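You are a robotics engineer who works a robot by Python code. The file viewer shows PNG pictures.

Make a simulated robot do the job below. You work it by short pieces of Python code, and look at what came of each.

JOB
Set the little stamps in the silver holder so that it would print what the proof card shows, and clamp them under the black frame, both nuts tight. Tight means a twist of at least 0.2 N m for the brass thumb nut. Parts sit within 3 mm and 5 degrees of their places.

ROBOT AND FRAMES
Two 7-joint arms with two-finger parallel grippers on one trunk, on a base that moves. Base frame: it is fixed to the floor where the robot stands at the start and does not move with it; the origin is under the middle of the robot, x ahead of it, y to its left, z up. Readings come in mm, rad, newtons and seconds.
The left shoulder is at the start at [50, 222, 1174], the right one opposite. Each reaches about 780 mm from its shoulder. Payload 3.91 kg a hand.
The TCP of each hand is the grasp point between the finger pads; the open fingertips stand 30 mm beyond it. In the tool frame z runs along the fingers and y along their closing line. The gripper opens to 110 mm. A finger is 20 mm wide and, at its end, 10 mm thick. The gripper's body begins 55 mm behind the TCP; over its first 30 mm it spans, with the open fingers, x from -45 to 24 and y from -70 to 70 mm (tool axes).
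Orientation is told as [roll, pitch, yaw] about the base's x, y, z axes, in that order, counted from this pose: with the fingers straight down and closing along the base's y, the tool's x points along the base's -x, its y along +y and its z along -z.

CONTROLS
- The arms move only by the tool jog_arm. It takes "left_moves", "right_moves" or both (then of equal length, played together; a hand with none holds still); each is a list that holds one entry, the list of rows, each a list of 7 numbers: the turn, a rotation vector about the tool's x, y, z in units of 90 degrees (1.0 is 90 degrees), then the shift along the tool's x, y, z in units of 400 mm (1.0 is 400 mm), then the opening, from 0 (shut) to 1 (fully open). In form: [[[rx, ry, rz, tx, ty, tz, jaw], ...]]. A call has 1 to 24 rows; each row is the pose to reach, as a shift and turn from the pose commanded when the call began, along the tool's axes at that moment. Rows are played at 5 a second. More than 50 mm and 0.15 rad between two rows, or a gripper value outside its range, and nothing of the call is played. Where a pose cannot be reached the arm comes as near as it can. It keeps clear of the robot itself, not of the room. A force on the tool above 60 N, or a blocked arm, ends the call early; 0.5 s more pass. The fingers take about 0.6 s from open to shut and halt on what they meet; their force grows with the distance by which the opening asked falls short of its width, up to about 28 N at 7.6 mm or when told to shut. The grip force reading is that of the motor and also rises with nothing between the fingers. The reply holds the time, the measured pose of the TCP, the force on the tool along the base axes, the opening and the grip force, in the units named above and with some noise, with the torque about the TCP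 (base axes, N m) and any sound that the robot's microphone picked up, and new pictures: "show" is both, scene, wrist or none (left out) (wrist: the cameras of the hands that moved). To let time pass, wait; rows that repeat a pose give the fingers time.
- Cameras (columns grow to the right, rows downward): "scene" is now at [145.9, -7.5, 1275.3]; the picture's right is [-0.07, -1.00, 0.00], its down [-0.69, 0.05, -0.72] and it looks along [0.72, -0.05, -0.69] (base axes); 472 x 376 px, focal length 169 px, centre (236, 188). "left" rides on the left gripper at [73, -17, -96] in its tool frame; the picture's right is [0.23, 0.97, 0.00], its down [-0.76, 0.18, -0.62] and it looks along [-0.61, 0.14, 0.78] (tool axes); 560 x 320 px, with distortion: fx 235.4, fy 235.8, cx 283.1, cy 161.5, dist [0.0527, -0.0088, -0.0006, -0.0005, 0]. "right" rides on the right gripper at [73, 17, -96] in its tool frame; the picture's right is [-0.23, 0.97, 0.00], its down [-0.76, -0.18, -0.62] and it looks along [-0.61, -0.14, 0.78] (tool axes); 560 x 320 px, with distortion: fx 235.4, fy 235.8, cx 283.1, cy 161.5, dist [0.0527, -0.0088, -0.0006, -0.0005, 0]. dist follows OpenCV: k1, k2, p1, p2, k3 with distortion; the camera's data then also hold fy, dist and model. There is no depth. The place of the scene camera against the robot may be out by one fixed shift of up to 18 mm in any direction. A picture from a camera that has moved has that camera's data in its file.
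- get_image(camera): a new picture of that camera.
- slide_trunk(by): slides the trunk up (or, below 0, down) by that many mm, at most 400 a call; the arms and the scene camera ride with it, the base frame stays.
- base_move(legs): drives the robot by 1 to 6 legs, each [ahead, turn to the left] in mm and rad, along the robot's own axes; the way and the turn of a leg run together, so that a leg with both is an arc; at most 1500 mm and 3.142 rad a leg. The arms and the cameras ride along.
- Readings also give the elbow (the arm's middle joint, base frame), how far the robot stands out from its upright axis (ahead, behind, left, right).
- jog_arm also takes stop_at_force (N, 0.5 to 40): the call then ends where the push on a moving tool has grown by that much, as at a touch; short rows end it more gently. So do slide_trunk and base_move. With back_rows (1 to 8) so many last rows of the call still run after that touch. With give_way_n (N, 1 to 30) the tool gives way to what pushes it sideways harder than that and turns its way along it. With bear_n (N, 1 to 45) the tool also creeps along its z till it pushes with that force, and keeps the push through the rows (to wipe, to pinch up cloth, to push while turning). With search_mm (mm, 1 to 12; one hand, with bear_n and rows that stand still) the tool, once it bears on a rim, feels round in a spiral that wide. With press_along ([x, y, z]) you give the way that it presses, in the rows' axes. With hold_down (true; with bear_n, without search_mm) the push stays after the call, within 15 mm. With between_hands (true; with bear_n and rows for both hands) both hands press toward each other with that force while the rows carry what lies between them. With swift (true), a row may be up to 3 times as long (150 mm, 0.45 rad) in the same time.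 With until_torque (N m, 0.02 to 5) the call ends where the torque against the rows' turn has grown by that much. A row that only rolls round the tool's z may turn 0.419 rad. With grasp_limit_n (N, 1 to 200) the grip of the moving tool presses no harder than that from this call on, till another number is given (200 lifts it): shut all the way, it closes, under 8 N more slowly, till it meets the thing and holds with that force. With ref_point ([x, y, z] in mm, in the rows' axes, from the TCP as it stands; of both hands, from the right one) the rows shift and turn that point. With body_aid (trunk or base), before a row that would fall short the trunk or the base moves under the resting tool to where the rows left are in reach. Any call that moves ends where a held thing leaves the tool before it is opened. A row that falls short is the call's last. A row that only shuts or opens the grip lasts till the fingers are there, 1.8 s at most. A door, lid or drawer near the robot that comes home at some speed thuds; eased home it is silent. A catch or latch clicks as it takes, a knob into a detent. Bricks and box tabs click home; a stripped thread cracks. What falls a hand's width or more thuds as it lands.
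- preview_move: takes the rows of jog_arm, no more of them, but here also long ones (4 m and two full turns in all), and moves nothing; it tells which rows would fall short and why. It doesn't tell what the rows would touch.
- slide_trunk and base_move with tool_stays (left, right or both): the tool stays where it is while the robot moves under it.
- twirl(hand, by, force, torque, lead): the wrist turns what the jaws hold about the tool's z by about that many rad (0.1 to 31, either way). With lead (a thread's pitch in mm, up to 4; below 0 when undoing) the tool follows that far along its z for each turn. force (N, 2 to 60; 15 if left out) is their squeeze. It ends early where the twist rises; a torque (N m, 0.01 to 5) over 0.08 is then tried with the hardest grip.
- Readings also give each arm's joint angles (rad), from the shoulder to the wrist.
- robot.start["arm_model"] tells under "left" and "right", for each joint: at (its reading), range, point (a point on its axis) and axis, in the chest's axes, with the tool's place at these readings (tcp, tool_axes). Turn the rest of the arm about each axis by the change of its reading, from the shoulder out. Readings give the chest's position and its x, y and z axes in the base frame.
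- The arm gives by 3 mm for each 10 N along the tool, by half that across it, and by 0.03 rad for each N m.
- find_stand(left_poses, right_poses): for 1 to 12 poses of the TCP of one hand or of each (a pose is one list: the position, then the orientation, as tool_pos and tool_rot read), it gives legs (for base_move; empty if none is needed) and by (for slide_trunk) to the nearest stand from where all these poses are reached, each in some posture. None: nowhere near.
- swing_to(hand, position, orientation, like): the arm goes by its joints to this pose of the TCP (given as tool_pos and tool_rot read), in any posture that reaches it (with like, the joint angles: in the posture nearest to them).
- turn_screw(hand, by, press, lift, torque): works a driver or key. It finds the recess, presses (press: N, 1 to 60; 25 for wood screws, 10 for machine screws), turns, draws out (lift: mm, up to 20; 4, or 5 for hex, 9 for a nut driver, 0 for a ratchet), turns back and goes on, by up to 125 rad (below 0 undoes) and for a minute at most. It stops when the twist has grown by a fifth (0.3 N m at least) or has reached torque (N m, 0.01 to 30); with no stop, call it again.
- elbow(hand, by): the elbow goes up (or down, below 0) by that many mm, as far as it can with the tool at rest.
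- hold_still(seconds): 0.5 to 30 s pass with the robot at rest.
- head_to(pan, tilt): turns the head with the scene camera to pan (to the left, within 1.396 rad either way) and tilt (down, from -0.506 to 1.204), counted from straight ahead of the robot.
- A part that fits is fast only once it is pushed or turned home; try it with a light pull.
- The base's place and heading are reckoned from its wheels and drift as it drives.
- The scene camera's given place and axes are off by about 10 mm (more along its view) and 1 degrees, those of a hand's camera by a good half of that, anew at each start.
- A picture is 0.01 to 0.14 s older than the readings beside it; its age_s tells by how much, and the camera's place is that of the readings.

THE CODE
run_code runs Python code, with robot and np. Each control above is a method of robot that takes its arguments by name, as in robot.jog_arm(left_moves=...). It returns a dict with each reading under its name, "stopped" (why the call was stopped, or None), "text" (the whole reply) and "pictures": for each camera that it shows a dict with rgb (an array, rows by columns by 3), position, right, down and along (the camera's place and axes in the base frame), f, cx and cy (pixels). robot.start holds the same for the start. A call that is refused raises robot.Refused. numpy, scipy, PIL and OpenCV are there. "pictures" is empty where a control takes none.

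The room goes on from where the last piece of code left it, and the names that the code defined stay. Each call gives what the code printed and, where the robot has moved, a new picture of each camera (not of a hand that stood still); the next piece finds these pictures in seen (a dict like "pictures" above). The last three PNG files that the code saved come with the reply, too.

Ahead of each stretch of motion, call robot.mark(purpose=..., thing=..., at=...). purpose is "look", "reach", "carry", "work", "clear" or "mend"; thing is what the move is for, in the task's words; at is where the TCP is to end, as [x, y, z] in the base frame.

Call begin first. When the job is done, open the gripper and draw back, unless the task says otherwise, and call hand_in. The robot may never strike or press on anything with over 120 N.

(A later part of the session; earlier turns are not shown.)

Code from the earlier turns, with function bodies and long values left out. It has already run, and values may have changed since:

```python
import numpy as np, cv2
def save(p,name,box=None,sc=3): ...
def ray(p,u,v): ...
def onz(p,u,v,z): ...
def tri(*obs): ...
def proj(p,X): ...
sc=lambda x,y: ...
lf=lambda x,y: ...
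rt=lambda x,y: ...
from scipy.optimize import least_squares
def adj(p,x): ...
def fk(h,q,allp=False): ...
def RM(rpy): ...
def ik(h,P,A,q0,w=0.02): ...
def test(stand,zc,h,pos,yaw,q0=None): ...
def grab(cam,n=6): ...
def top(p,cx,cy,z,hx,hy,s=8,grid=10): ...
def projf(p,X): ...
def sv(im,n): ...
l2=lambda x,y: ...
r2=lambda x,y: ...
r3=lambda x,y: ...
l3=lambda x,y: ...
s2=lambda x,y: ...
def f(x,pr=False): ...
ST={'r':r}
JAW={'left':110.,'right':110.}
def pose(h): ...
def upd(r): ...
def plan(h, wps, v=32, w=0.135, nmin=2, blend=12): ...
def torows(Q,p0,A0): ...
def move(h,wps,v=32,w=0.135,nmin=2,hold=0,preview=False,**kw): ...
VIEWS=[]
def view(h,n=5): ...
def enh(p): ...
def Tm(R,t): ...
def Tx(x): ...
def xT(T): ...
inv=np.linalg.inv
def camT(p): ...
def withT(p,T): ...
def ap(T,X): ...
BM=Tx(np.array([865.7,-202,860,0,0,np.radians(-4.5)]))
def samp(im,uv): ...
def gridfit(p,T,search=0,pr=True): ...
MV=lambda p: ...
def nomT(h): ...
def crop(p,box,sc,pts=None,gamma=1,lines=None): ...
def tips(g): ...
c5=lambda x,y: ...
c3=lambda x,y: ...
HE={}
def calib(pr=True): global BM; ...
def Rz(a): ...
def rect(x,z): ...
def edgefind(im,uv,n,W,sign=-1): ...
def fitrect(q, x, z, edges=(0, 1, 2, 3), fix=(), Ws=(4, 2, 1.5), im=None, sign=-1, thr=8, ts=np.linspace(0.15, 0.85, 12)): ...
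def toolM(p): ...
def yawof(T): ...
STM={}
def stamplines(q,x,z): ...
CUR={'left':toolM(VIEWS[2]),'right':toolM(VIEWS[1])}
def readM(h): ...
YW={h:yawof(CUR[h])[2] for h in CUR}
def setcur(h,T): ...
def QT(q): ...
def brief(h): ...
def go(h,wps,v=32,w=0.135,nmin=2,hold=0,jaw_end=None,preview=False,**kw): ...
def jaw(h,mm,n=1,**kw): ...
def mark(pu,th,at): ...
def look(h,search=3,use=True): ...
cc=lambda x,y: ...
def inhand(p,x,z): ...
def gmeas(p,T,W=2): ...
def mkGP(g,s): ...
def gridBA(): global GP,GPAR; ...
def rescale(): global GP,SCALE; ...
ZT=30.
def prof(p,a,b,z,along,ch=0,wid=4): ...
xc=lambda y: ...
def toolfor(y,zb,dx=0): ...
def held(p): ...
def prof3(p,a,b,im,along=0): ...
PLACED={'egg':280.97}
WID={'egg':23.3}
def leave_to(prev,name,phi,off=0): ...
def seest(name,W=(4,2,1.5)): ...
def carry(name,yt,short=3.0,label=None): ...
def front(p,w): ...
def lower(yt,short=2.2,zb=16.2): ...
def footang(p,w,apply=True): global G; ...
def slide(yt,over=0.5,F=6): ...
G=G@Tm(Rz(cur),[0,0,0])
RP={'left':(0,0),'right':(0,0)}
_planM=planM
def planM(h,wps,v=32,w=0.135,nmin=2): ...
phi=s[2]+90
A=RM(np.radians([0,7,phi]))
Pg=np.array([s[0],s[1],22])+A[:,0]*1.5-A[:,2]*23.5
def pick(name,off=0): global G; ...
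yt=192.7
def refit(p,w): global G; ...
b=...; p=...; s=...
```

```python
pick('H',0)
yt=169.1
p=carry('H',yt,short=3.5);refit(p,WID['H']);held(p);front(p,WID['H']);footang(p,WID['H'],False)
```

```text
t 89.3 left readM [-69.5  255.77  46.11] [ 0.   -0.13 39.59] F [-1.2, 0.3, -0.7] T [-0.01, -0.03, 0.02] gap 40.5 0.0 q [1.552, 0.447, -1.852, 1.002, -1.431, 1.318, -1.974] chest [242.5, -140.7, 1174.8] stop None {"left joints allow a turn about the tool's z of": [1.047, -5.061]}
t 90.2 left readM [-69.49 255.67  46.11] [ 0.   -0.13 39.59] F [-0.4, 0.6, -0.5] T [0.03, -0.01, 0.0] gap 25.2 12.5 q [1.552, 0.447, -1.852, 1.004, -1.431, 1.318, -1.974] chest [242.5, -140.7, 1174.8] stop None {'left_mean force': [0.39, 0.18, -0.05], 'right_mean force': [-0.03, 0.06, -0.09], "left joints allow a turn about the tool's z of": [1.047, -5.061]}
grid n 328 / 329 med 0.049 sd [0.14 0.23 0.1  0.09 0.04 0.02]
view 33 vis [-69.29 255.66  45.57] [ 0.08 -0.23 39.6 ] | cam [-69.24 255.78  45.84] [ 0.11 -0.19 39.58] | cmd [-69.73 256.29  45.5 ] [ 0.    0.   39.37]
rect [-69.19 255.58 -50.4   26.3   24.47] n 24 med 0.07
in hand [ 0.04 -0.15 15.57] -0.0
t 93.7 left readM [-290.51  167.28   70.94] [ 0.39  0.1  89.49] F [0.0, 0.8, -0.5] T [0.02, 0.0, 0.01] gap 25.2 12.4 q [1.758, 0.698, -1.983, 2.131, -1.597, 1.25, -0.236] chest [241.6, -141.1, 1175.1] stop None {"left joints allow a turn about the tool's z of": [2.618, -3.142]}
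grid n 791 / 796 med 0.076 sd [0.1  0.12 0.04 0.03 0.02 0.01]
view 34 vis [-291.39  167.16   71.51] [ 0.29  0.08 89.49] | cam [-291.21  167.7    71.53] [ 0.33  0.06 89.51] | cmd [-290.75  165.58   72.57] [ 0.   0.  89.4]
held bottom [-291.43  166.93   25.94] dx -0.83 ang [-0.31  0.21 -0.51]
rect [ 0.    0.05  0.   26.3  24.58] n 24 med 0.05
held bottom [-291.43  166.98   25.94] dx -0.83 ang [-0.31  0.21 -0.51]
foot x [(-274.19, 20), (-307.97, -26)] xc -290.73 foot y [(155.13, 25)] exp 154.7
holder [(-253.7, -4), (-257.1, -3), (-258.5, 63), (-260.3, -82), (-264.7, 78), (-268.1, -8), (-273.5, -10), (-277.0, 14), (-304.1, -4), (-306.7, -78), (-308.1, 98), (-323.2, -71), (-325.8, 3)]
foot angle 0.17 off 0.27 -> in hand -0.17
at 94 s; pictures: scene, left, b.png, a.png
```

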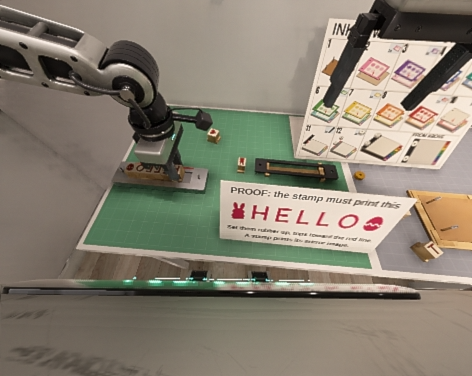

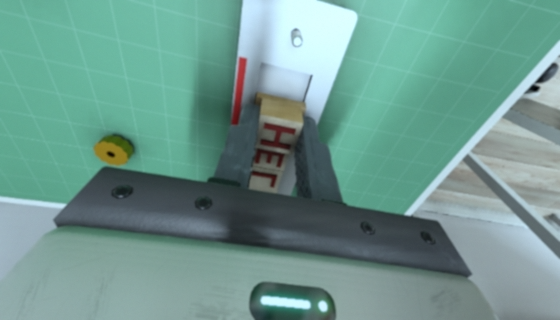

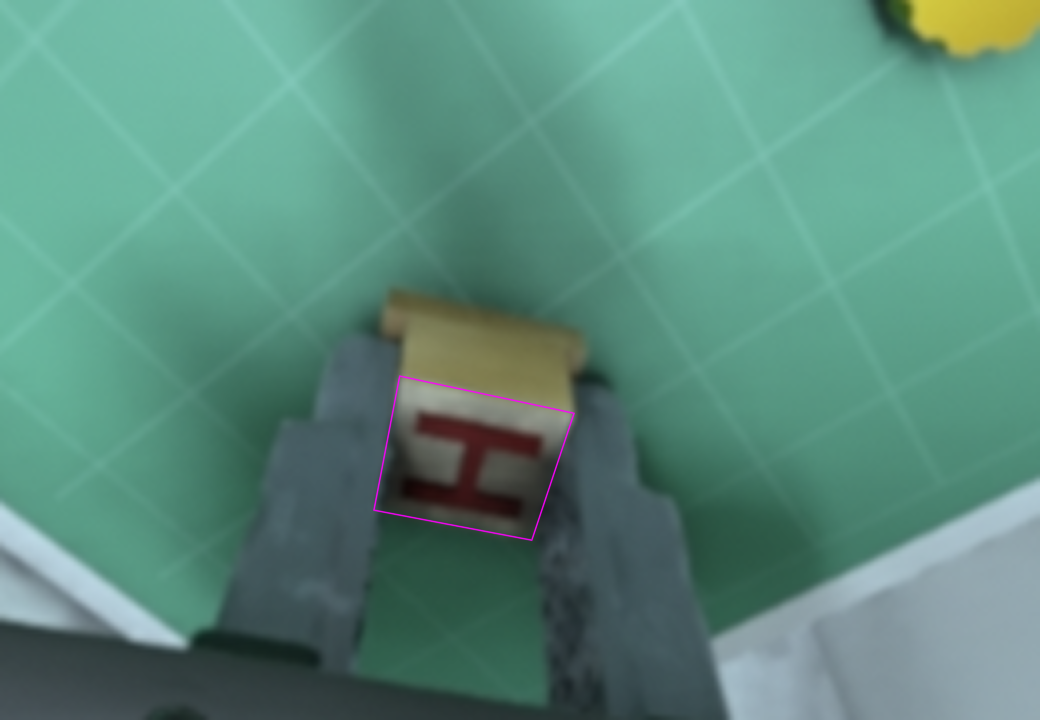

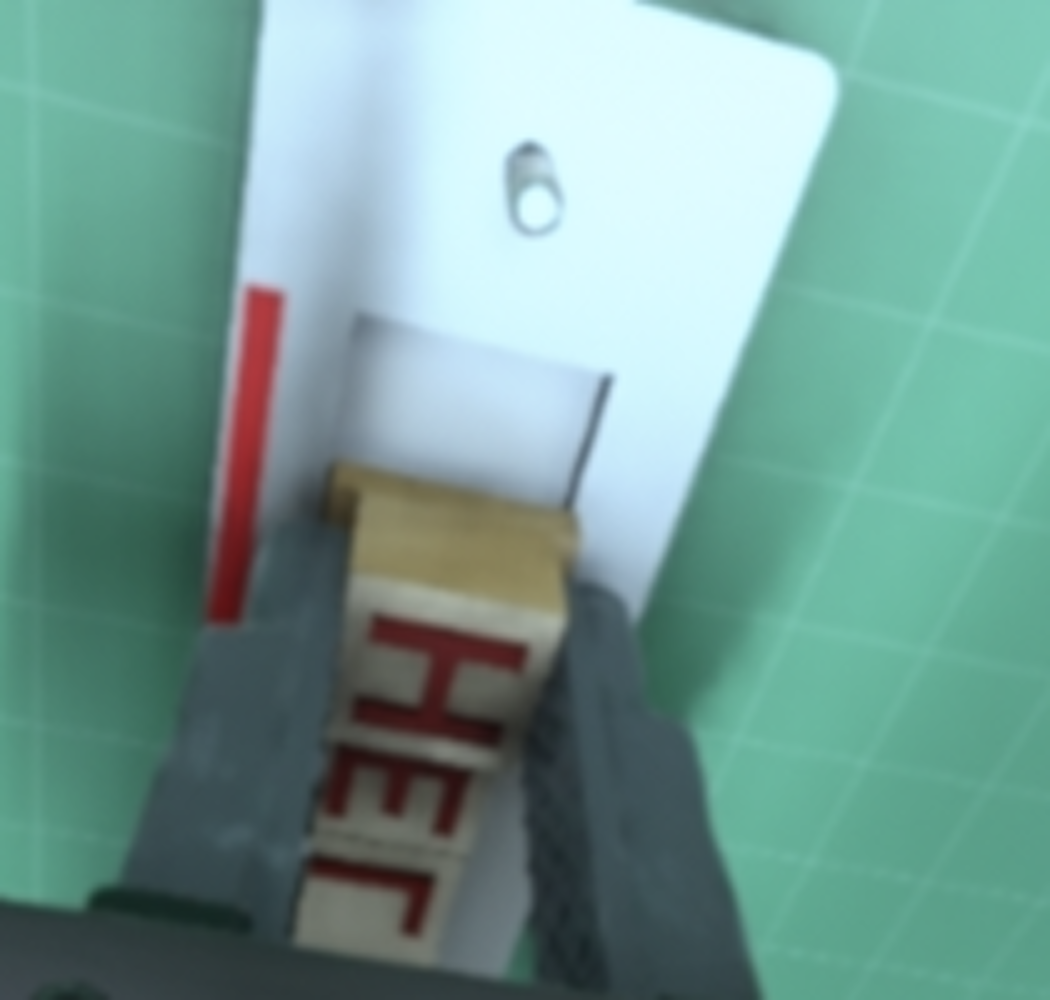

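```python
b=lower(yt,short=2.0,zb=16.7)
if b[2]<18:
    P,y=toolfor(yt+1.0,16.5,0.1)
    r=go('left',[(P,y,0)],v=1.2,stop_at_force=6,hold=2)
    p=look('left');b=held(p);front(p,WID['H']);sv(crop(p,(190,0,400,200),5),'c.png')
    im=p['rgb'].astype(np.float32)
    for x in (-280,-290,-300): print('end',prof3(p,[x,130,23],[x,145,23],im[...,0],1),'top',prof3(p,[x,150,46],[x,160,46],im.min(2),1))
    print('holder end',prof3(p,[-312,90,23],[-312,105,23],im[...,0],1),prof3(VIEWS[34],[-312,90,23],[-312,105,23],VIEWS[34]['rgb'][...,0].astype(np.float32),1))
    for v in (VIEWS[34],p):
        im=v['rgb'].astype(np.float32);print('red',prof3(v,[-262.5,130,23],[-262.5,145,23],im[...,1],1))
s=STM['bunny']=fitrect(MV(VIEWS[5]),STM['bunny'],ZT,Ws=(2,1.5))
for phi in (269,):
    go('left',[([-290,169,100],90,46),([s[0],s[1],100],phi,46),([s[0],s[1],45],phi,46)],preview=True)
go('left',[([-290,169,100],90,46),([s[0],s[1],100],89,46),([-291,147,100],269.4,46),([-291,147,60],269.4,46)],preview=True)
```

```text
t 95.2 left readM [-290.21  166.     63.84] [-0.13 -0.07 89.49] F [-1.2, -0.3, -0.4] T [0.01, 0.05, -0.02] gap 25.2 12.8 q [1.74, 0.691, -1.991, 2.128, -1.628, 1.236, -0.225] chest [241.6, -141.1, 1175.1] stop None {"left joints allow a turn about the tool's z of": [2.793, -3.142]}
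grid n 769 / 775 med 0.073 sd [0.09 0.12 0.04 0.03 0.02 0.01]
view 35 vis [-290.67  166.78   63.37] [-0.16  0.04 89.5 ] | cam [-290.53  166.71   63.01] [-0.19  0.04 89.55] | cmd [-290.73  167.03   62.27] [ 0.   0.  89.4]
held bottom [-290.35  166.63   17.8 ] dx 0.26 ang [-0.27 -0.25 -0.5 ]
t 96.8 left readM [-290.7   171.18   61.34] [-0.13  0.05 89.49] F [-0.5, -1.1, -0.8] T [-0.02, -0.01, -0.02] gap 25.2 13.1 q [1.738, 0.703, -1.995, 2.131, -1.632, 1.234, -0.232] chest [241.6, -141.2, 1175.1] stop None {'left_mean force': [-0.06, -0.82, -0.09], 'right_mean force': [0.4, -0.27, -0.11], "left joints allow a turn about the tool's z of": [2.618, -3.142]}
grid n 759 / 765 med 0.076 sd [0.1  0.12 0.04 0.03 0.02 0.01]
view 36 vis [-290.81  169.93   62.57] [-0.18  0.12 89.49] | cam [-290.61  170.     62.3 ] [-0.23  0.04 89.57] | cmd [-290.6   170.03   62.07] [ 0.   0.  89.4]
held bottom [-290.48  169.72   17.  ] dx 0.1 ang [-0.35 -0.26 -0.51]
foot x [(-273.7, 12), (-308.44, -24)] xc -290.7 foot y [(158.08, 25)] exp 157.44
holder [(-255.3, -5), (-257.2, -3), (-258.5, 72), (-260.2, -93), (-264.6, 85), (-268.5, -8), (-273.5, -22), (-277.4, 18), (-306.7, -91), (-308.0, 109), (-323.1, -74), (-327.3, 3)]
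end [(136.52, -31), (137.93, 7), (139.08, 6)] top [(158.29, 23)]
end [(136.72, -14)] top [(151.36, 5), (158.24, 46)]
end [(136.77, -12)] top [(158.29, 36)]
holder end [(98.68, 128)] [(95.87, -6), (97.47, -18), (98.58, 139)]
red [(136.52, -91)]
red [(136.52, -99)]
rect [-231.63   11.44  179.03   26.88   19.69] n 48 med 0.09
29 every row is in reach
33 every row is in reach
at 97 s; pictures: scene, left, a.png, c.png
```

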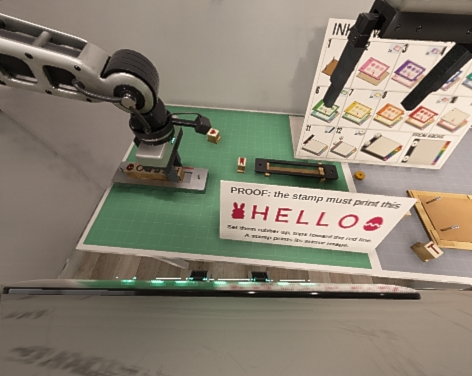

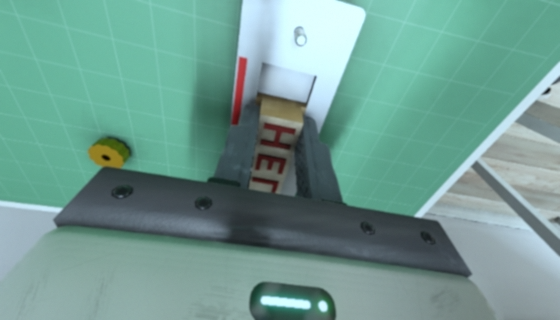

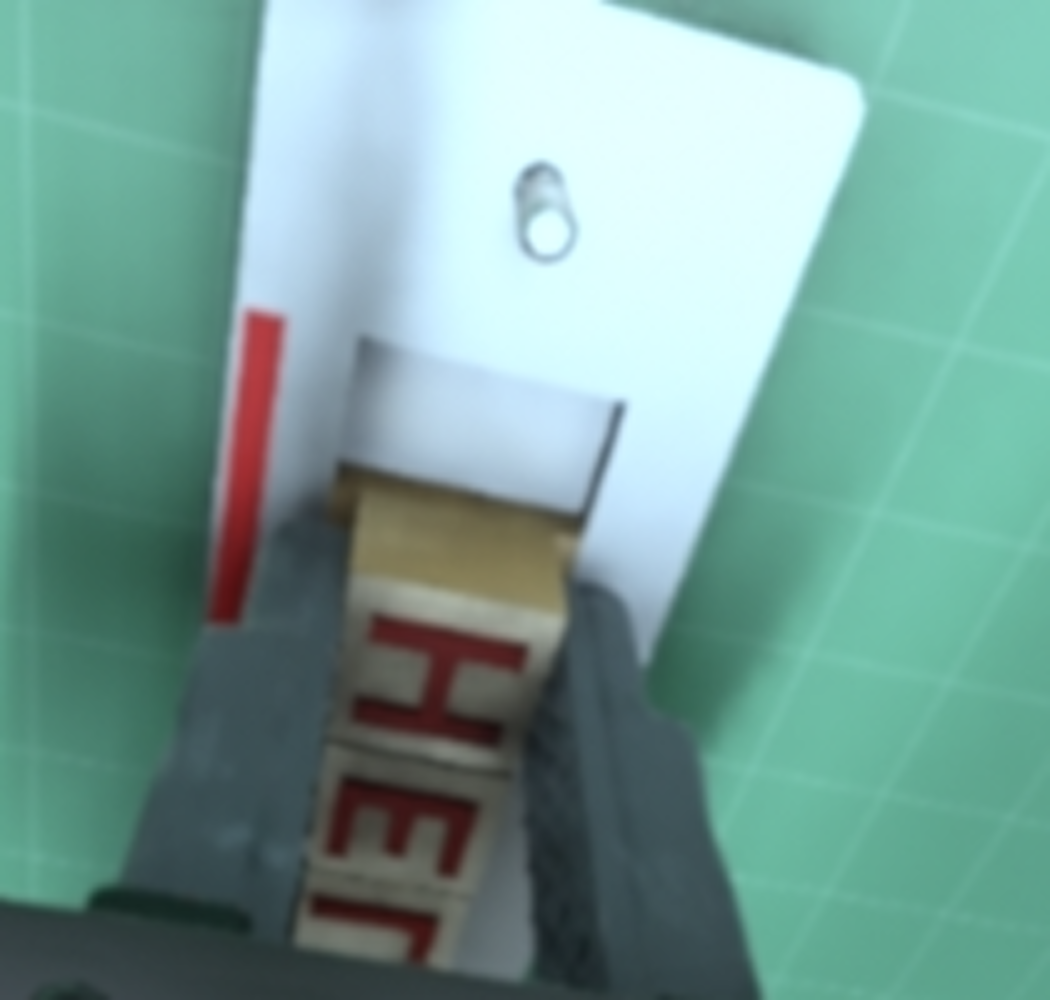

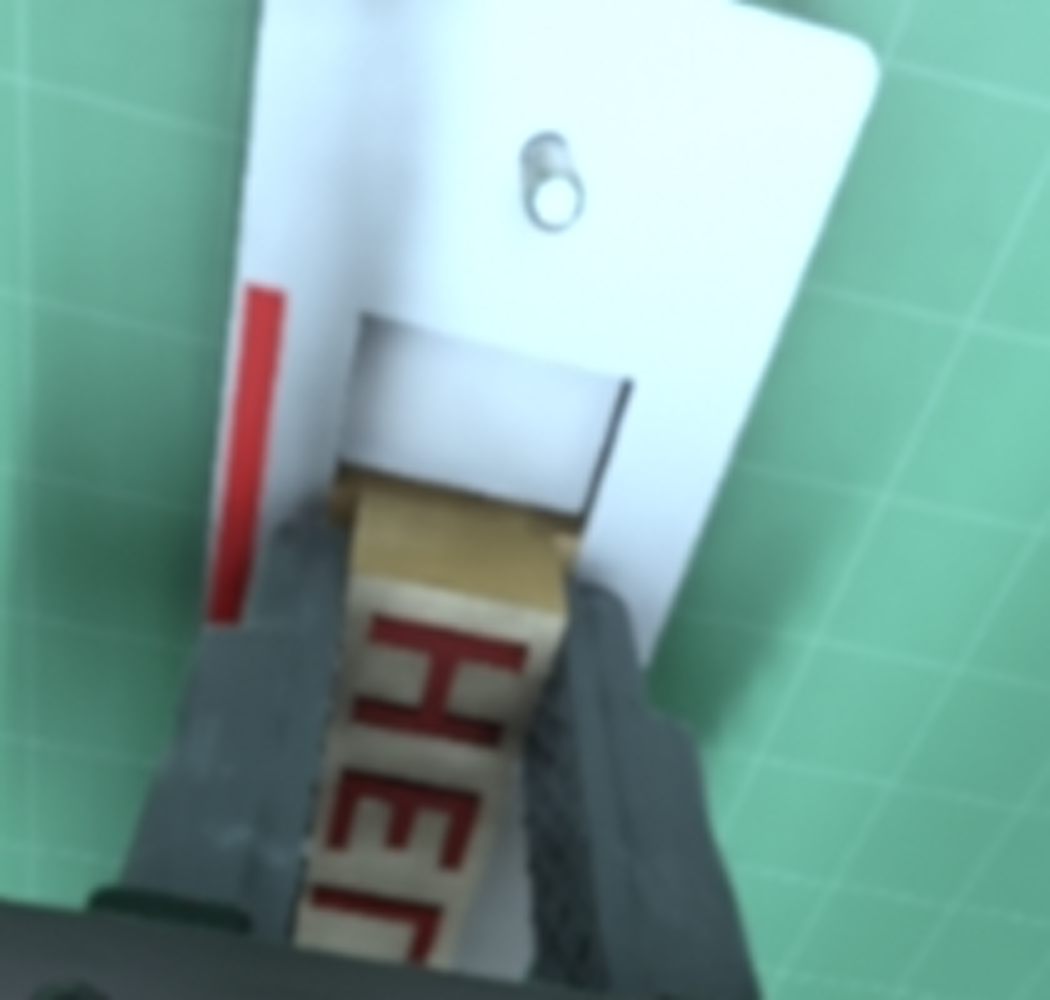

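```python
PLACED['H']=b[1]
leave_to('H','bunny',269)
p=seest('bunny')
```

```text
t 97.4 left readM [-290.85  171.87   63.04] [-0.19  0.05 88.97] F [0.3, 0.5, -0.7] T [0.0, 0.01, 0.01] gap 40.2 0.0 q [1.738, 0.707, -1.995, 2.131, -1.632, 1.234, -0.243] chest [241.6, -141.1, 1175.1] stop None {'left_mean force': [-0.12, -0.32, -0.23], 'right_mean force': [0.22, 0.2, 0.37], "left joints allow a turn about the tool's z of": [2.618, -3.142]}
t 103.6 left readM [-231.96   12.43   77.32] [ -0.1    0.01 -91.22] F [-0.6, -0.6, -1.0] T [0.01, 0.0, 0.02] gap 46.2 0.1 q [1.777, 0.117, -1.967, 1.628, -1.37, 1.196, 2.918] chest [241.4, -141.1, 1175.7] stop None {"left joints allow a turn about the tool's z of": [5.934, -0.524]}
grid n 812 / 955 med 0.083 sd [0.12 0.14 0.08 0.04 0.03 0.02]
view 37 vis [-231.87   13.02   76.69] [ -0.14  -0.01 -91.13] | cam [-234.24   12.48   77.03] [ -0.1    0.05 -91.17] | cmd [-231.63   11.44   78.  ] [  0.   0. -91.]
rect [-231.57   11.61  178.68   26.49   19.53] n 47 med 0.05
at 104 s; pictures: scene, left, a.png
```

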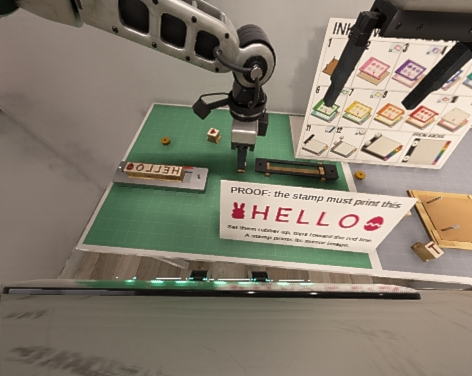

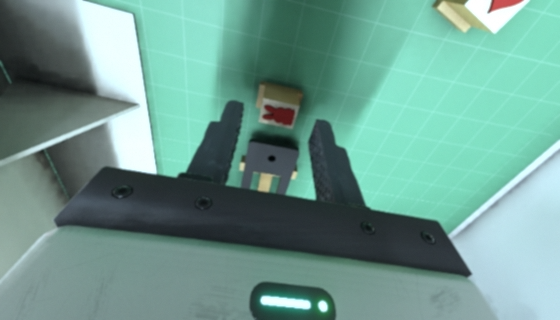

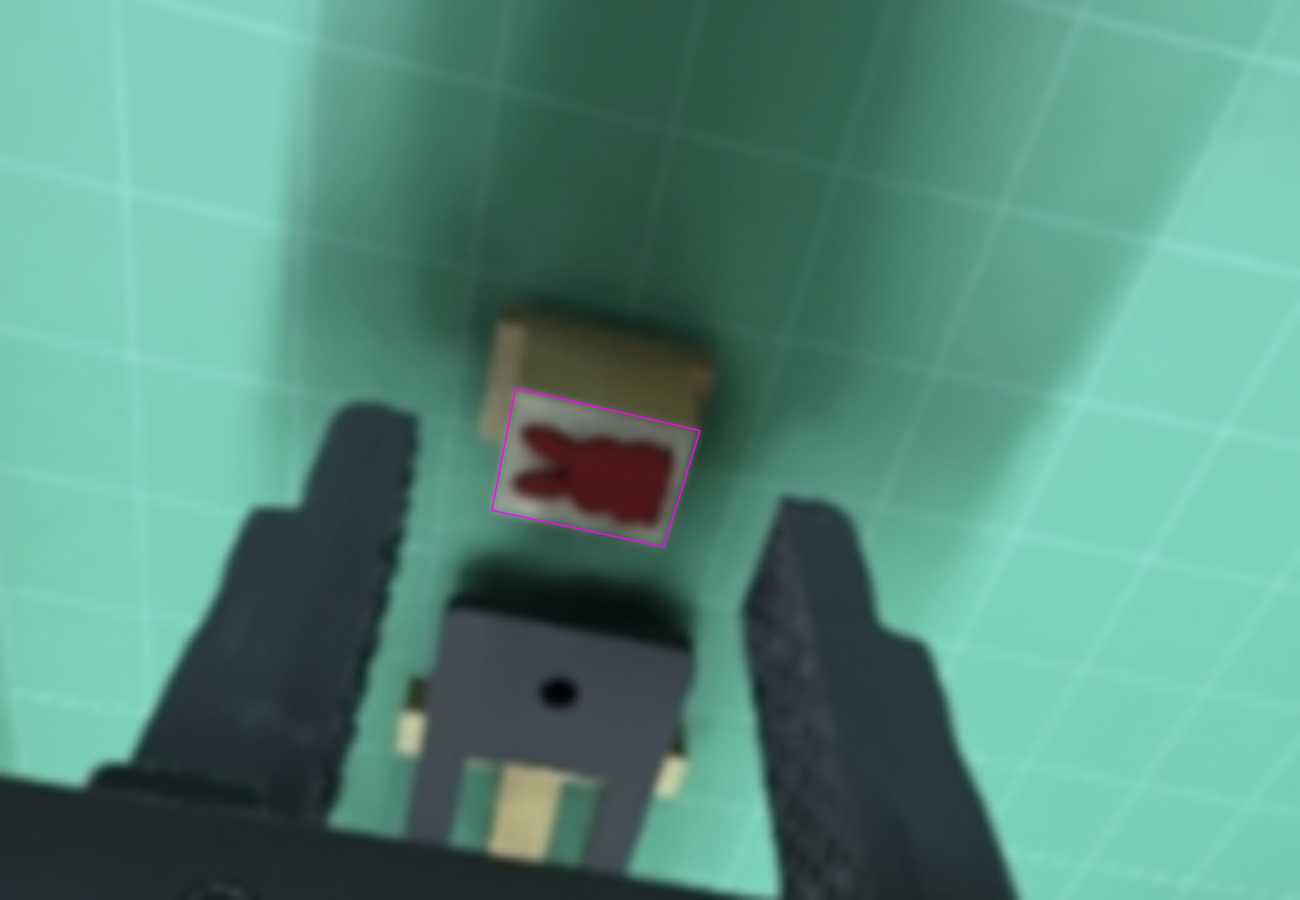

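```python
pick('bunny',1.8)
yt=147.2
p=carry('bunny',yt,short=2.5);refit(p,WID['bunny']);held(p);front(p,WID['bunny']);footang(p,WID['bunny'],False)
```

```text
t 105.4 left readM [-232.32   12.01   45.72] [ -0.22   0.07 -91.28] F [0.0, 0.1, 0.8] T [0.0, 0.0, -0.02] gap 40.2 0.0 q [1.721, 0.096, -2.007, 1.602, -1.417, 1.152, 2.925] chest [241.4, -141.3, 1175.7] stop None {"left joints allow a turn about the tool's z of": [5.934, 0.0]}
t 106.4 left readM [-232.52   11.99   45.72] [  0.13   0.18 -91.56] F [0.2, 0.9, -0.4] T [-0.03, -0.03, -0.03] gap 25.4 12.4 q [1.724, 0.096, -2.009, 1.609, -1.424, 1.15, 2.927] chest [241.4, -141.3, 1175.7] stop None {'left_mean force': [0.1, -0.07, -0.25], 'right_mean force': [-0.14, 0.03, 0.08], "left joints allow a turn about the tool's z of": [5.934, 0.0]}
grid n 806 / 1071 med 0.084 sd [0.09 0.11 0.05 0.03 0.02 0.01]
view 38 vis [-232.4    12.22   46.51] [  0.1    0.21 -91.61] | cam [-234.46   13.52   46.72] [  0.1    0.26 -91.65] | cmd [-231.53   13.41   45.5 ] [  0.     0.   -91.32]
rect [-232.52   11.96 -181.61   26.3    19.79] n 23 med 0.11
in hand [-0.32 -0.15 16.51] -0.0
t 113.1 left readM [-289.54  143.69   72.93] [-0.01  0.05 89.55] F [-0.1, -0.7, 0.3] T [0.0, 0.01, -0.01] gap 25.4 12.4 q [1.733, 0.625, -1.941, 2.112, -1.599, 1.267, -0.176] chest [241.4, -141.3, 1175.7] stop None {"left joints allow a turn about the tool's z of": [2.793, -3.142]}
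grid n 867 / 868 med 0.085 sd [0.09 0.12 0.04 0.03 0.02 0.01]
view 39 vis [-290.62  143.86   72.64] [-0.12  0.08 89.54] | cam [-289.98  144.31   72.27] [-0.14  0.08 89.58] | cmd [-290.95  144.44   73.51] [ 0.   0.  89.4]
held bottom [-290.32  144.22   26.14] dx 0.52 ang [ 0.13 -0.23 -0.46]
rect [ 0.    0.12  0.   26.3  19.9 ] n 23 med 0.07
held bottom [-290.32  144.34   26.14] dx 0.52 ang [ 0.13 -0.23 -0.46]
foot x [(-273.41, 12), (-306.9, -23)] xc -290.94 foot y [(134.88, 25)] exp 134.57
holder [(-255.3, -4), (-257.2, -8), (-258.9, 80), (-269.1, -8), (-277.1, 12), (-288.4, -34), (-291.4, 17), (-295.0, -2), (-296.2, 18), (-323.5, -72), (-327.3, 2)]
foot angle 0.01 off 0.37 -> in hand -0.01
at 113 s; pictures: scene, left, b.png, a.png
```

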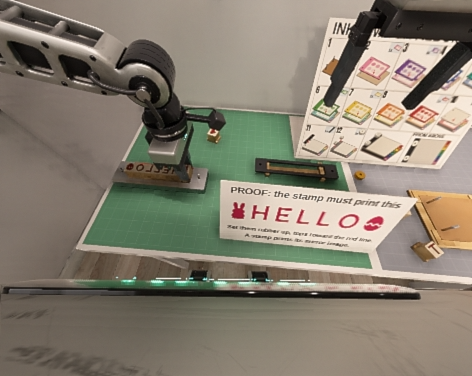

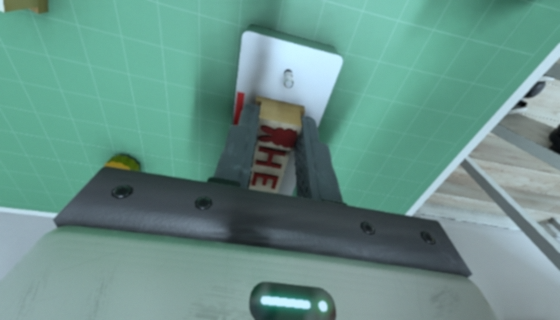

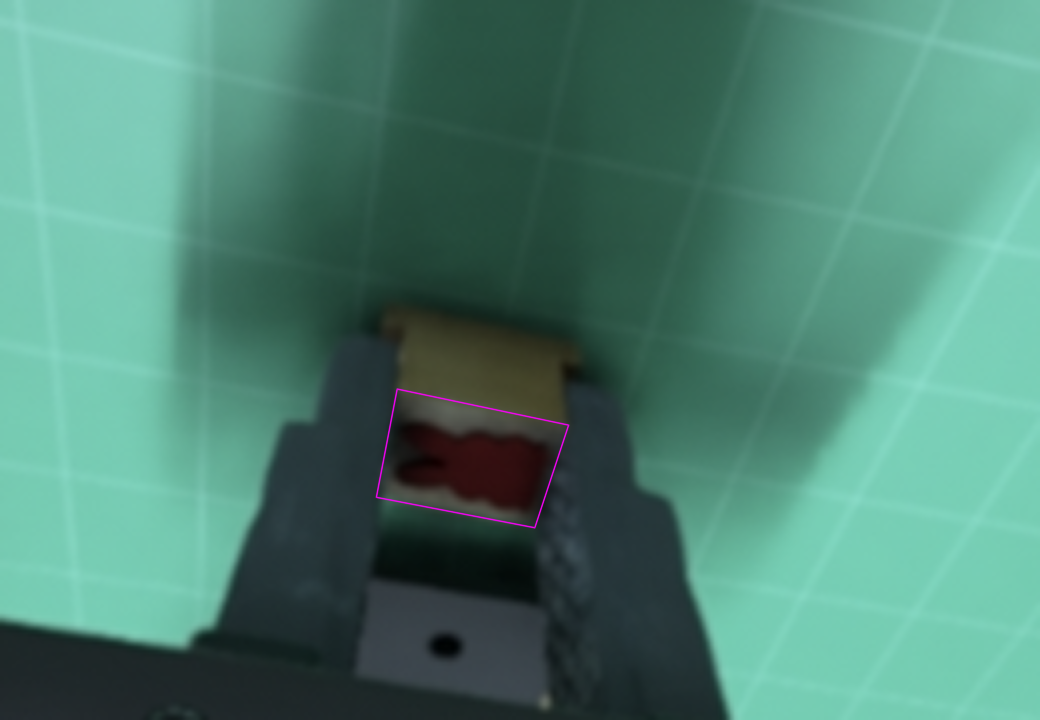

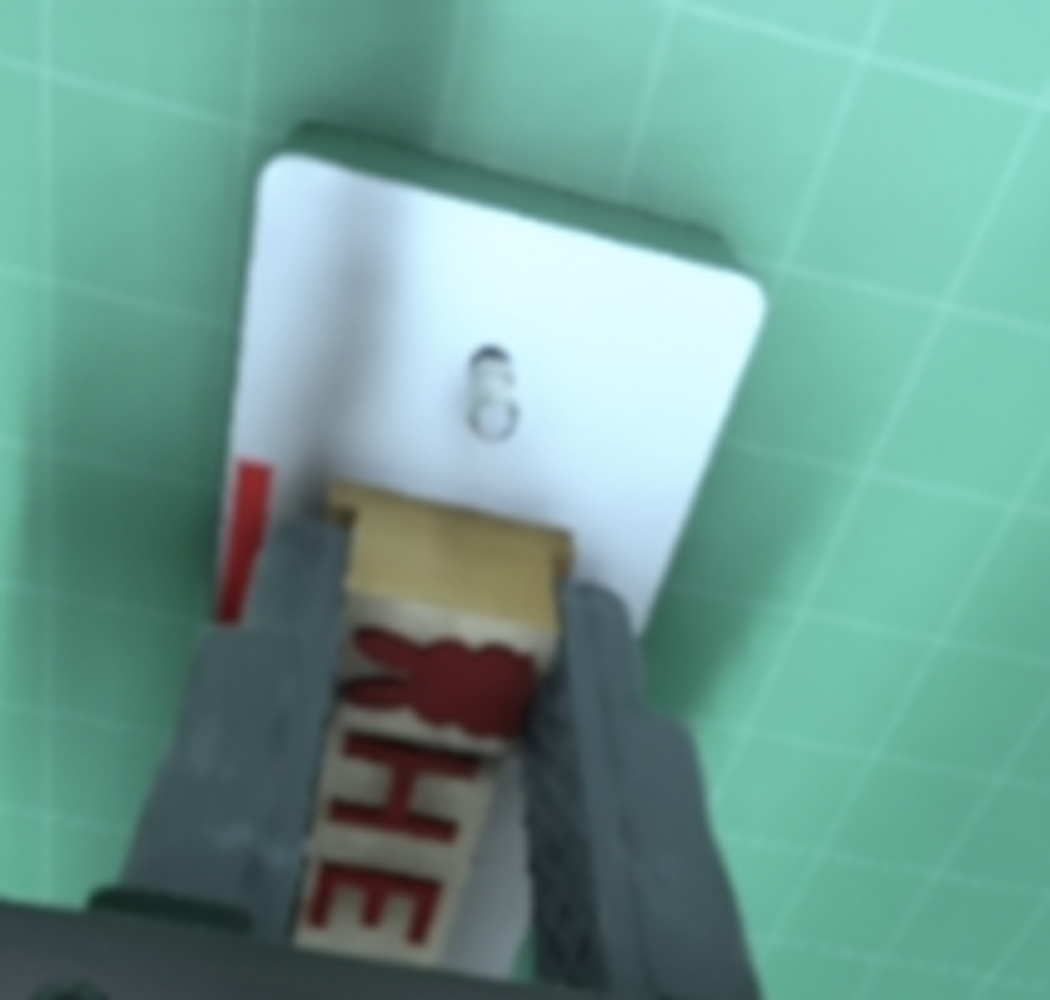

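```python
P,y=toolfor(147.7,25)
go('left',[(P,y,0)],v=2)
p=look('left');b=held(p)
P,y=toolfor(147.7,16.3);P1=P.copy();P1[2]=CUR['left'][2,3]-0.7
r=go('left',[(P1,y,0,1.2),(P,y,0,2.5)],stop_at_force=4)
p=look('left');b=held(p);front(p,WID['bunny']);sv(crop(p,(190,0,400,200),5),'a.png')
```

```text
t 114.0 left readM [-289.75  147.78   72.14] [-0.01  0.05 89.55] F [0.6, -0.5, -0.5] T [-0.01, 0.02, -0.03] gap 25.4 12.2 q [1.733, 0.635, -1.944, 2.114, -1.602, 1.267, -0.183] chest [241.4, -141.2, 1175.7] stop None {"left joints allow a turn about the tool's z of": [2.793, -3.142]}
grid n 855 / 856 med 0.073 sd [0.08 0.12 0.04 0.03 0.02 0.01]
view 40 vis [-290.39  147.33   72.13] [-0.11  0.1  89.56] | cam [-290.49  147.56   73.12] [-0.18  0.03 89.61] | cmd [-290.92  147.32   71.51] [ 0.   0.  89.4]
held bottom [-290.1   147.79   25.62] dx 0.7 ang [ 0.11 -0.21 -0.44]
t 115.7 left readM [-290.23  147.65   63.24] [ 0.27  0.05 89.15] F [0.9, 0.3, -0.2] T [0.02, -0.02, -0.02] gap 25.4 13.2 q [1.712, 0.63, -1.953, 2.103, -1.616, 1.255, -0.194] chest [241.4, -141.3, 1175.7] stop None {"left joints allow a turn about the tool's z of": [2.793, -3.142]}
grid n 815 / 821 med 0.078 sd [0.08 0.11 0.04 0.03 0.02 0.01]
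view 41 vis [-290.99  146.99   63.11] [ 0.37  0.13 89.07] | cam [-290.95  148.38   64.08] [ 0.29  0.17 88.99] | cmd [-290.92  147.32   62.81] [ 0.   0.  89.4]
held bottom [-291.08  147.43   16.6 ] dx -0.27 ang [ 0.08  0.26 -0.93]
foot x [(-308.21, -5)] xc -290.91 foot y [(140.11, 24)] exp 137.67
holder [(-255.2, -4), (-257.3, -6), (-258.8, 85), (-267.1, -10), (-277.7, 11), (-288.5, -20), (-291.6, 19), (-294.3, -8), (-296.2, 29), (-323.4, -75), (-326.8, 2)]
at 116 s; pictures: scene, left, a.png
```

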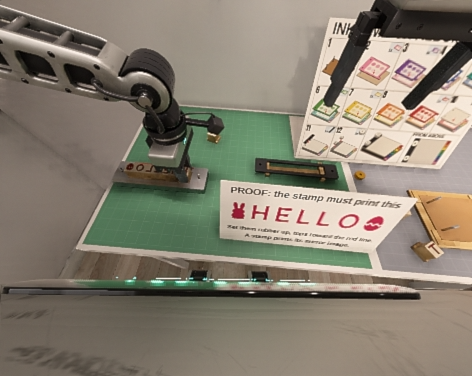

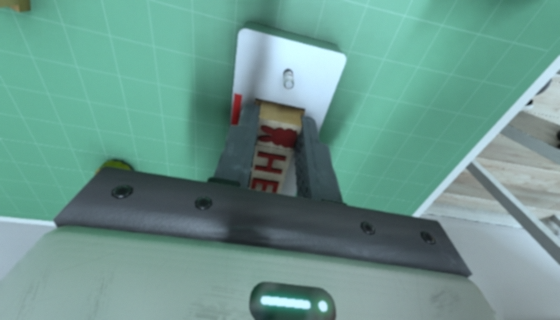

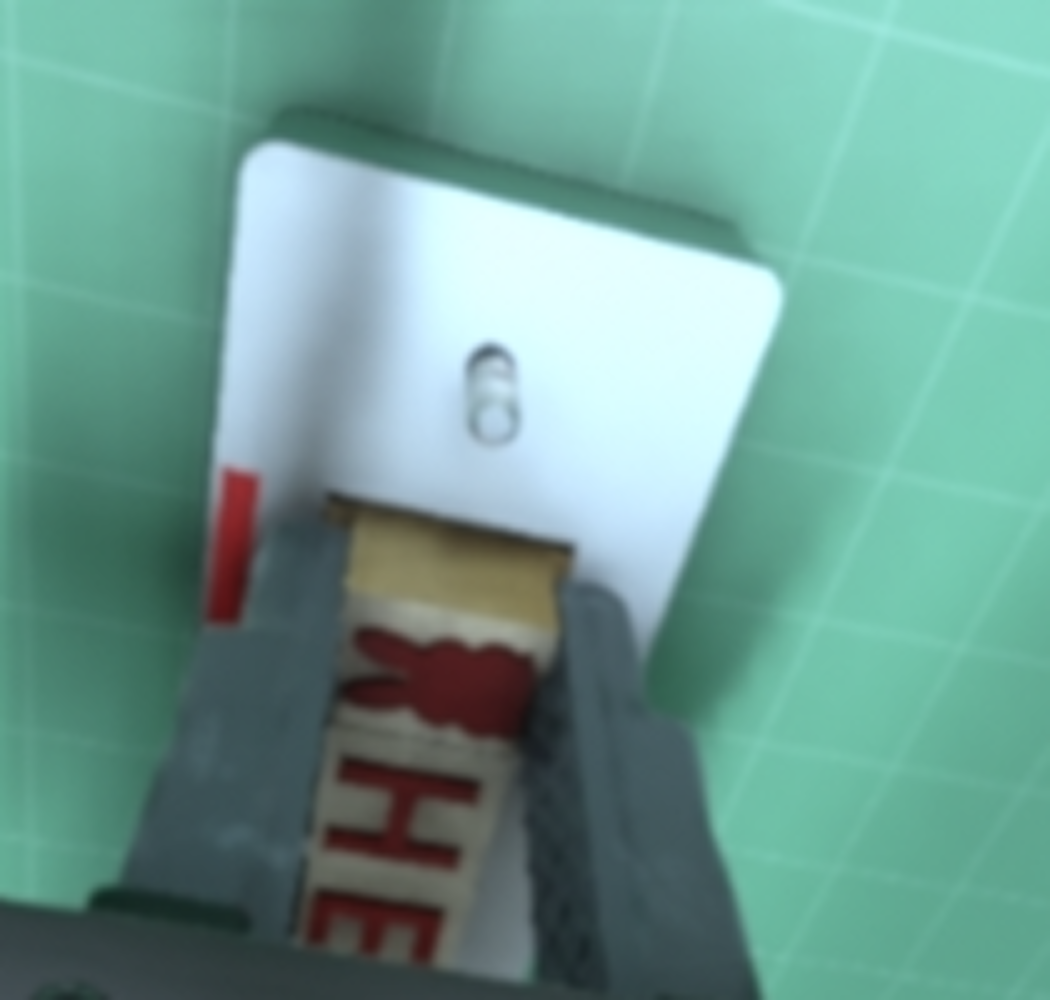

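```python
HEold={k:v.copy() for k,v in HE.items()}
calib(False);print(xT(BM),[xT(HE[h]@inv(HEold[h]))*[1,1,1,57,57,57] for h in HE]);setcur('left',toolM(VIEWS[-1]));setcur('right',toolM(VIEWS[1]))
def fitcirc(q,c,z,r,im=None,sign=1,Ws=(3,1.5),arc=(0,360),thr=4,pr=True):
    if im is None: im=q['rgb'].astype(np.float32)[...,0]
    a=np.radians(np.linspace(*arc,36,endpoint=False));x=np.array([c[0],c[1],r],float)
    pts=lambda x,d=0:np.c_[x[0]+x[2]*np.cos(a+d),x[1]+x[2]*np.sin(a+d),np.full(len(a),z)]
    for W in Ws:
        uv=projf(q,pts(x));t=projf(q,pts(x,.01))-uv;t/=np.linalg.norm(t,axis=1)[:,None];n=np.stack([-t[:,1],t[:,0]],1);n*=np.sign(((uv-uv.mean(0) if arc==(0,360) else uv-projf(q,[x[0],x[1],z]))*n).sum(1))[:,None]
        tg,g=edgefind(im,uv,n,W,sign);ok=g>thr
        s=least_squares(lambda y:np.r_[((projf(q,pts(y))-tg)*n).sum(1)[ok],(y-x)*.01],x,loss='soft_l1',f_scale=.3);x=s.x
    if pr: print('circ',x,ok.sum(),np.median(np.abs(s.fun)).round(2))
    return x
def tric(ids,c,z,r,**kw):
    o=[]
    for i in ids:
        q=MV(VIEWS[i]);x=fitcirc(q,c,z,r,**kw);o.append((q,*projf(q,[x[0],x[1],z])[0]))
    X,e=tri(*o);print('->',X,np.array(e));return X
print('frame hole L');hl=tric([1,2,4,5,37,38],[-227.8,-39],17.5,3.3)
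hr=fitcirc(MV(VIEWS[1]),onz(MV(VIEWS[1]),*c3(720,243),hl[2]),hl[2],3.3);print(np.linalg.norm(hr[:2]-hl[:2]))
c=onz(MV(VIEWS[6]),*c3(317,122),10);print('nut1');N1=tric([0,6,12,20,25,31,36],c,10,2.6)
N2=fitcirc(MV(VIEWS[1]),onz(MV(VIEWS[1]),*c3(564,265),N1[2]),N1[2],2.6)
fitcirc(MV(VIEWS[0]),N1,N1[2],12.5,sign=-1)
cz=lambda x,y:(190+(x+.5)/5-.5,(y+.5)/5-.5)
print('stud top',tri((MV(VIEWS[34]),*cz(537,207)),(MV(VIEWS[36]),*cz(555,201)),(MV(VIEWS[39]),*cz(494,418)),(MV(VIEWS[41]),*cz(494,422))))
FC=(hl[:2]+hr[:2])/2;FA=np.degrees(np.arctan2(-(hl[0]-hr[0]),hl[1]-hr[1]));print(FC,FA)
sv(top(MV(VIEWS[1]),-228,-170,hl[2],60,170,5,10),'a.png')
a=np.hstack([top(MV(VIEWS[i]),-228,-55,hl[2],45,40,7,10) for i in (2,5,37)]);sv(a,'b.png')
save(VIEWS[10],'c.png',(480,140,560,220),10)
```

```text
[ 871.01 -200.61  858.85    0.      0.     -0.07] [array([ 0.09,  0.24, -0.07, -0.01, -0.  , -0.03]), array([ 0.13, -0.07, -0.19, -0.04, -0.02, -0.03])]
frame hole L
circ [-227.64  -38.85    3.2 ] 36 0.03
circ [-228.    -38.93    3.23] 36 0.03
circ [-228.05  -38.96    3.35] 36 0.05
circ [-228.05  -38.94    3.46] 36 0.07
circ [-227.69  -39.41    3.05] 36 0.03
circ [-227.75  -39.48    3.12] 36 0.02
-> [-227.76  -39.05   17.92] [0.07 0.04 0.01 0.03 0.04 0.05]
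circ [-230.79 -234.86    3.13] 36 0.02
195.8305403787756
nut1
circ [-160.68  244.22    2.43] 36 0.02
circ [-159.08  245.12    2.92] 36 0.07
circ [-158.75  245.33    2.98] 36 0.09
circ [-158.56  245.99    2.97] 36 0.1
circ [-158.48  246.55    2.85] 36 0.07
circ [-158.67  246.43    2.82] 36 0.05
circ [-158.47  247.57    2.73] 36 0.1
-> [-161.33  243.82   13.78] [0.21 0.11 0.07 0.03 0.05 0.03 0.08]
circ [-231.62 -314.36    2.6 ] 36 0.03
circ [-161.42  243.89   12.94] 36 0.06
stud top (array([-291.27,  116.69,   40.38]), [np.float64(0.07563177553422697), np.float64(0.05982896915834657), np.float64(0.06563335677443934), np.float64(0.08043424591127808)])
[-229.28 -136.95] -0.8846737255547783
at 116 s; pictures: a.png, b.png, c.png
```

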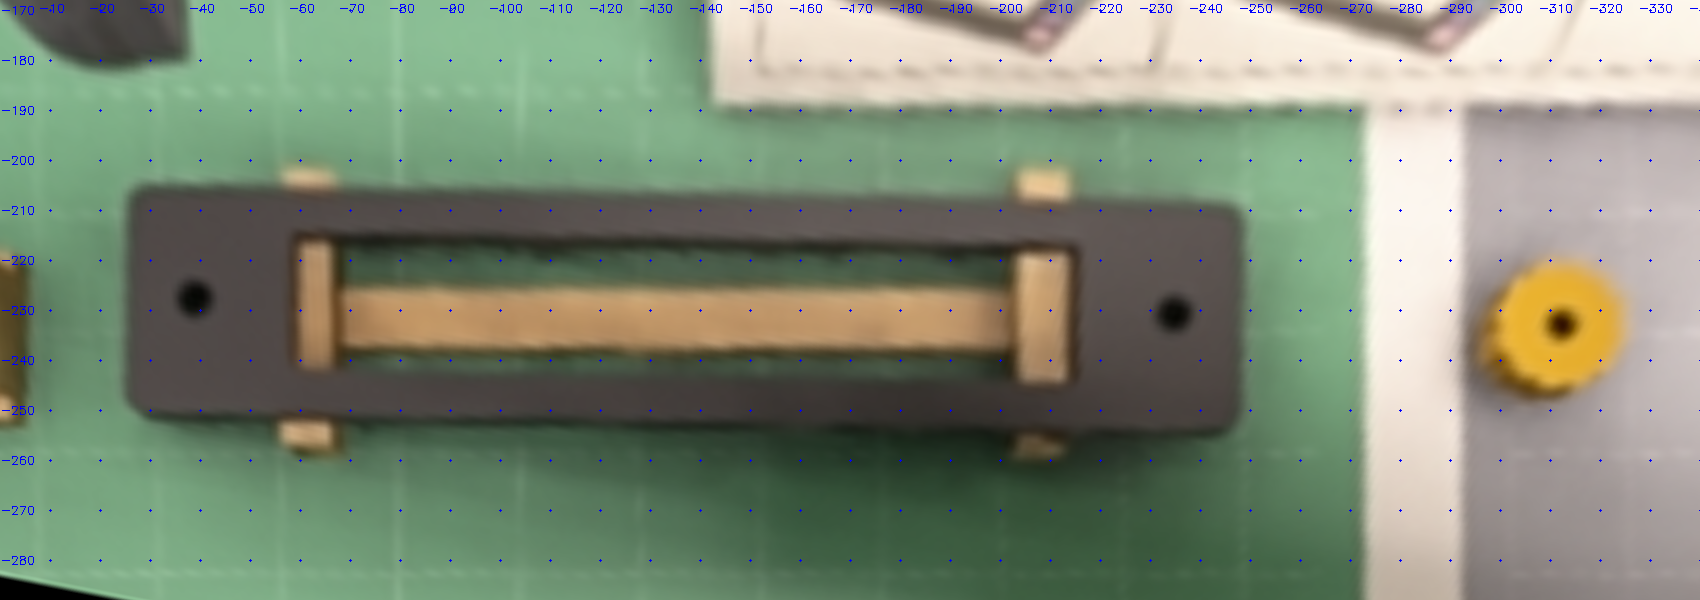

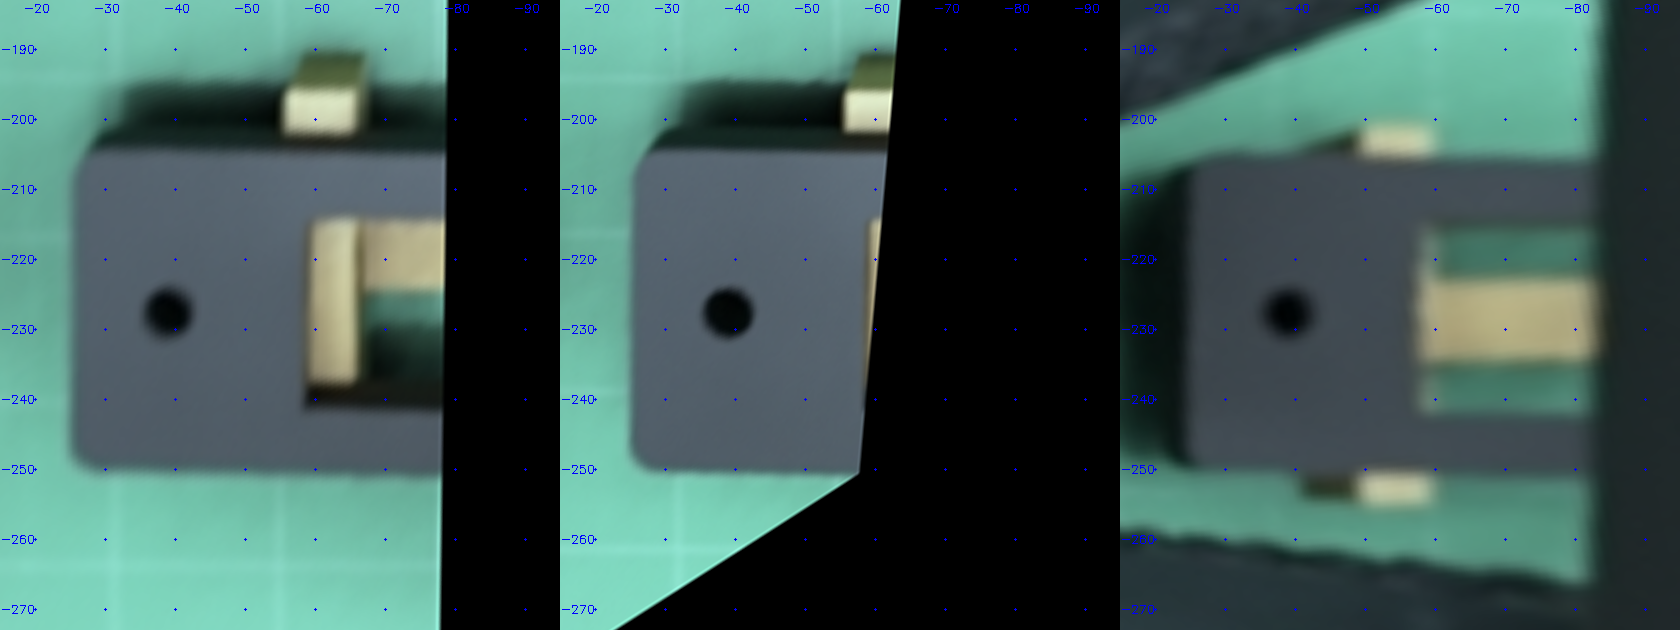

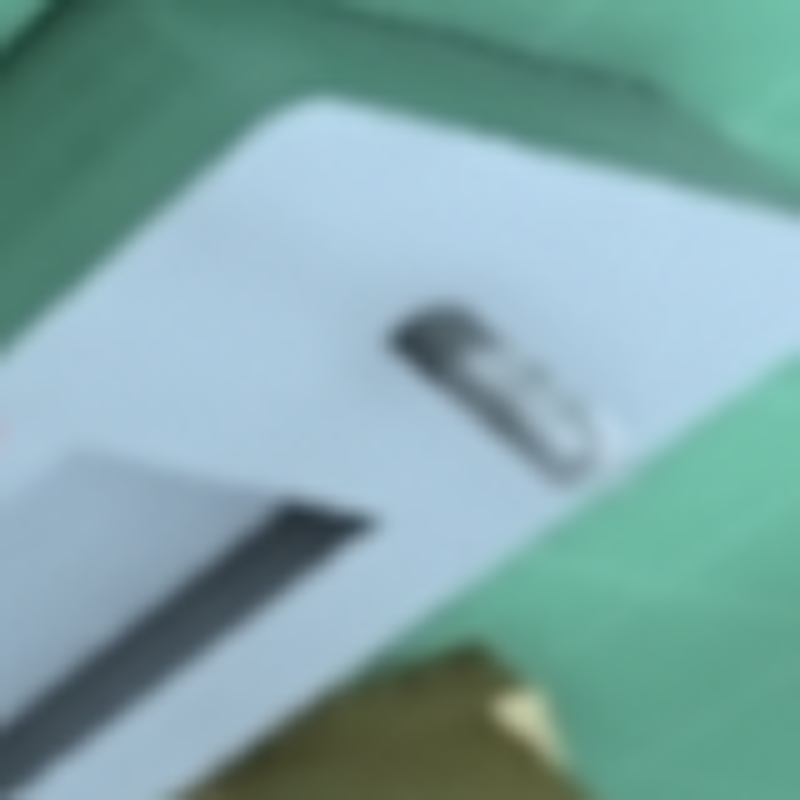

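```python
def go2(wl,wr,preview=False,**kw):
    Q={'left':planM('left',wl),'right':planM('right',wr)};n=max(len(q) for q in Q.values());assert n<=24,n
    Q={h:np.vstack([q]+[q[-1:]]*(n-len(q))) for h,q in Q.items()}
    a={h+'_moves':[torows(Q[h],CUR[h][:3,3],CUR[h][:3,:3])] for h in Q}
    if preview:
        t=robot.preview_move(**a)['text'];print(n,t);return t
    r=robot.jog_arm(**a,**kw);ST['r']=r
    for h in Q:
        YW[h]=Q[h][-1][3];JAW[h]=Q[h][-1][4];setcur(h,QT(Q[h][-1]))
        if r['stopped']: setcur(h,readM(h))
        brief(h)
    return r
PLACED['bunny']=b[1]
c=CUR['left'][:3,3].copy();phi=90+FA
wl=[([c[0],c[1],88],YW['left'],42,16),([c[0]+10,c[1]-20,108],phi,50),([-235,10,112],phi,66),([FC[0],FC[1]+25,104],phi,66),([FC[0],FC[1],80],phi,66,18)]
wr=[([-255,-335,260],2,48)]
t=go2(wl+[([FC[0],FC[1],42],phi,60)],wr,preview=True)
assert 'every row' in t
mark('clear','bunny stamp',[c[0],c[1],92]);jaw('left',40)
mark('reach','black frame',[FC[0],FC[1],42])
go2(wl,wr)
p=look('left',4.5);save(p,'a.png')
pr=look('right',4.5);save(pr,'b.png')
sv(top(MV(p),-228,-150,18,50,100,8,10),'c.png')
```

```text
16 every row is in reach
t 116.3 left readM [-289.87  147.26   62.94] [ 0.29  0.06 89.12] F [-0.9, 0.1, 0.7] T [0.02, -0.02, -0.03] gap 40.4 0.0 q [1.712, 0.63, -1.953, 2.103, -1.616, 1.255, -0.194] chest [241.4, -141.3, 1175.7] stop None {'left_mean force': [0.04, -0.05, -0.32], 'right_mean force': [-0.02, -0.11, -0.03], "left joints allow a turn about the tool's z of": [2.793, -3.142]}
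t 119.6 left readM [-228.65 -137.08   77.04] [-0.06 -0.29 89.12] F [0.1, 0.4, 0.2] T [-0.01, 0.0, 0.02] gap 66.6 0.1 q [1.6, -0.358, -1.798, 1.047, -1.429, 1.384, -0.26] chest [241.4, -141.4, 1176.3] stop None {"left joints allow a turn about the tool's z of": [2.618, -3.316], "right joints allow a turn about the tool's z of": [5.411, -0.524]}
t 119.6 right readM [-254.22 -337.43  261.25] [0.17 0.17 2.03] F [0.2, -0.4, 0.1] T [-0.03, -0.04, 0.03] gap 47.6 0.0 q [1.742, 1.361, -1.295, 1.934, -1.365, 1.969, -2.496] chest [241.4, -141.4, 1176.3] stop None {"left joints allow a turn about the tool's z of": [2.618, -3.316], "right joints allow a turn about the tool's z of": [5.411, -0.524]}
grid n 386 / 396 med 0.091 sd [0.19 0.33 0.11 0.09 0.04 0.03]
view 42 vis [-228.66 -136.69   77.93] [-0.11 -0.2  89.1 ] | cam [-229.12 -136.3    78.22] [-0.15 -0.33 89.1 ] | cmd [-229.28 -136.95   80.  ] [ 0.    0.   89.12]
grid n 62 / 67 med 0.14 sd [2.87 1.66 3.8  0.38 0.46 0.32]
view 43 vis [-254.71 -336.12  260.74] [0.21 0.22 2.04] | cam [-255.58 -335.22  260.85] [0.25 0.05 2.09] | cmd [-255. -335.  260.] [0. 0. 2.]
at 120 s; pictures: scene, right, left, a.png, b.png, c.png
```

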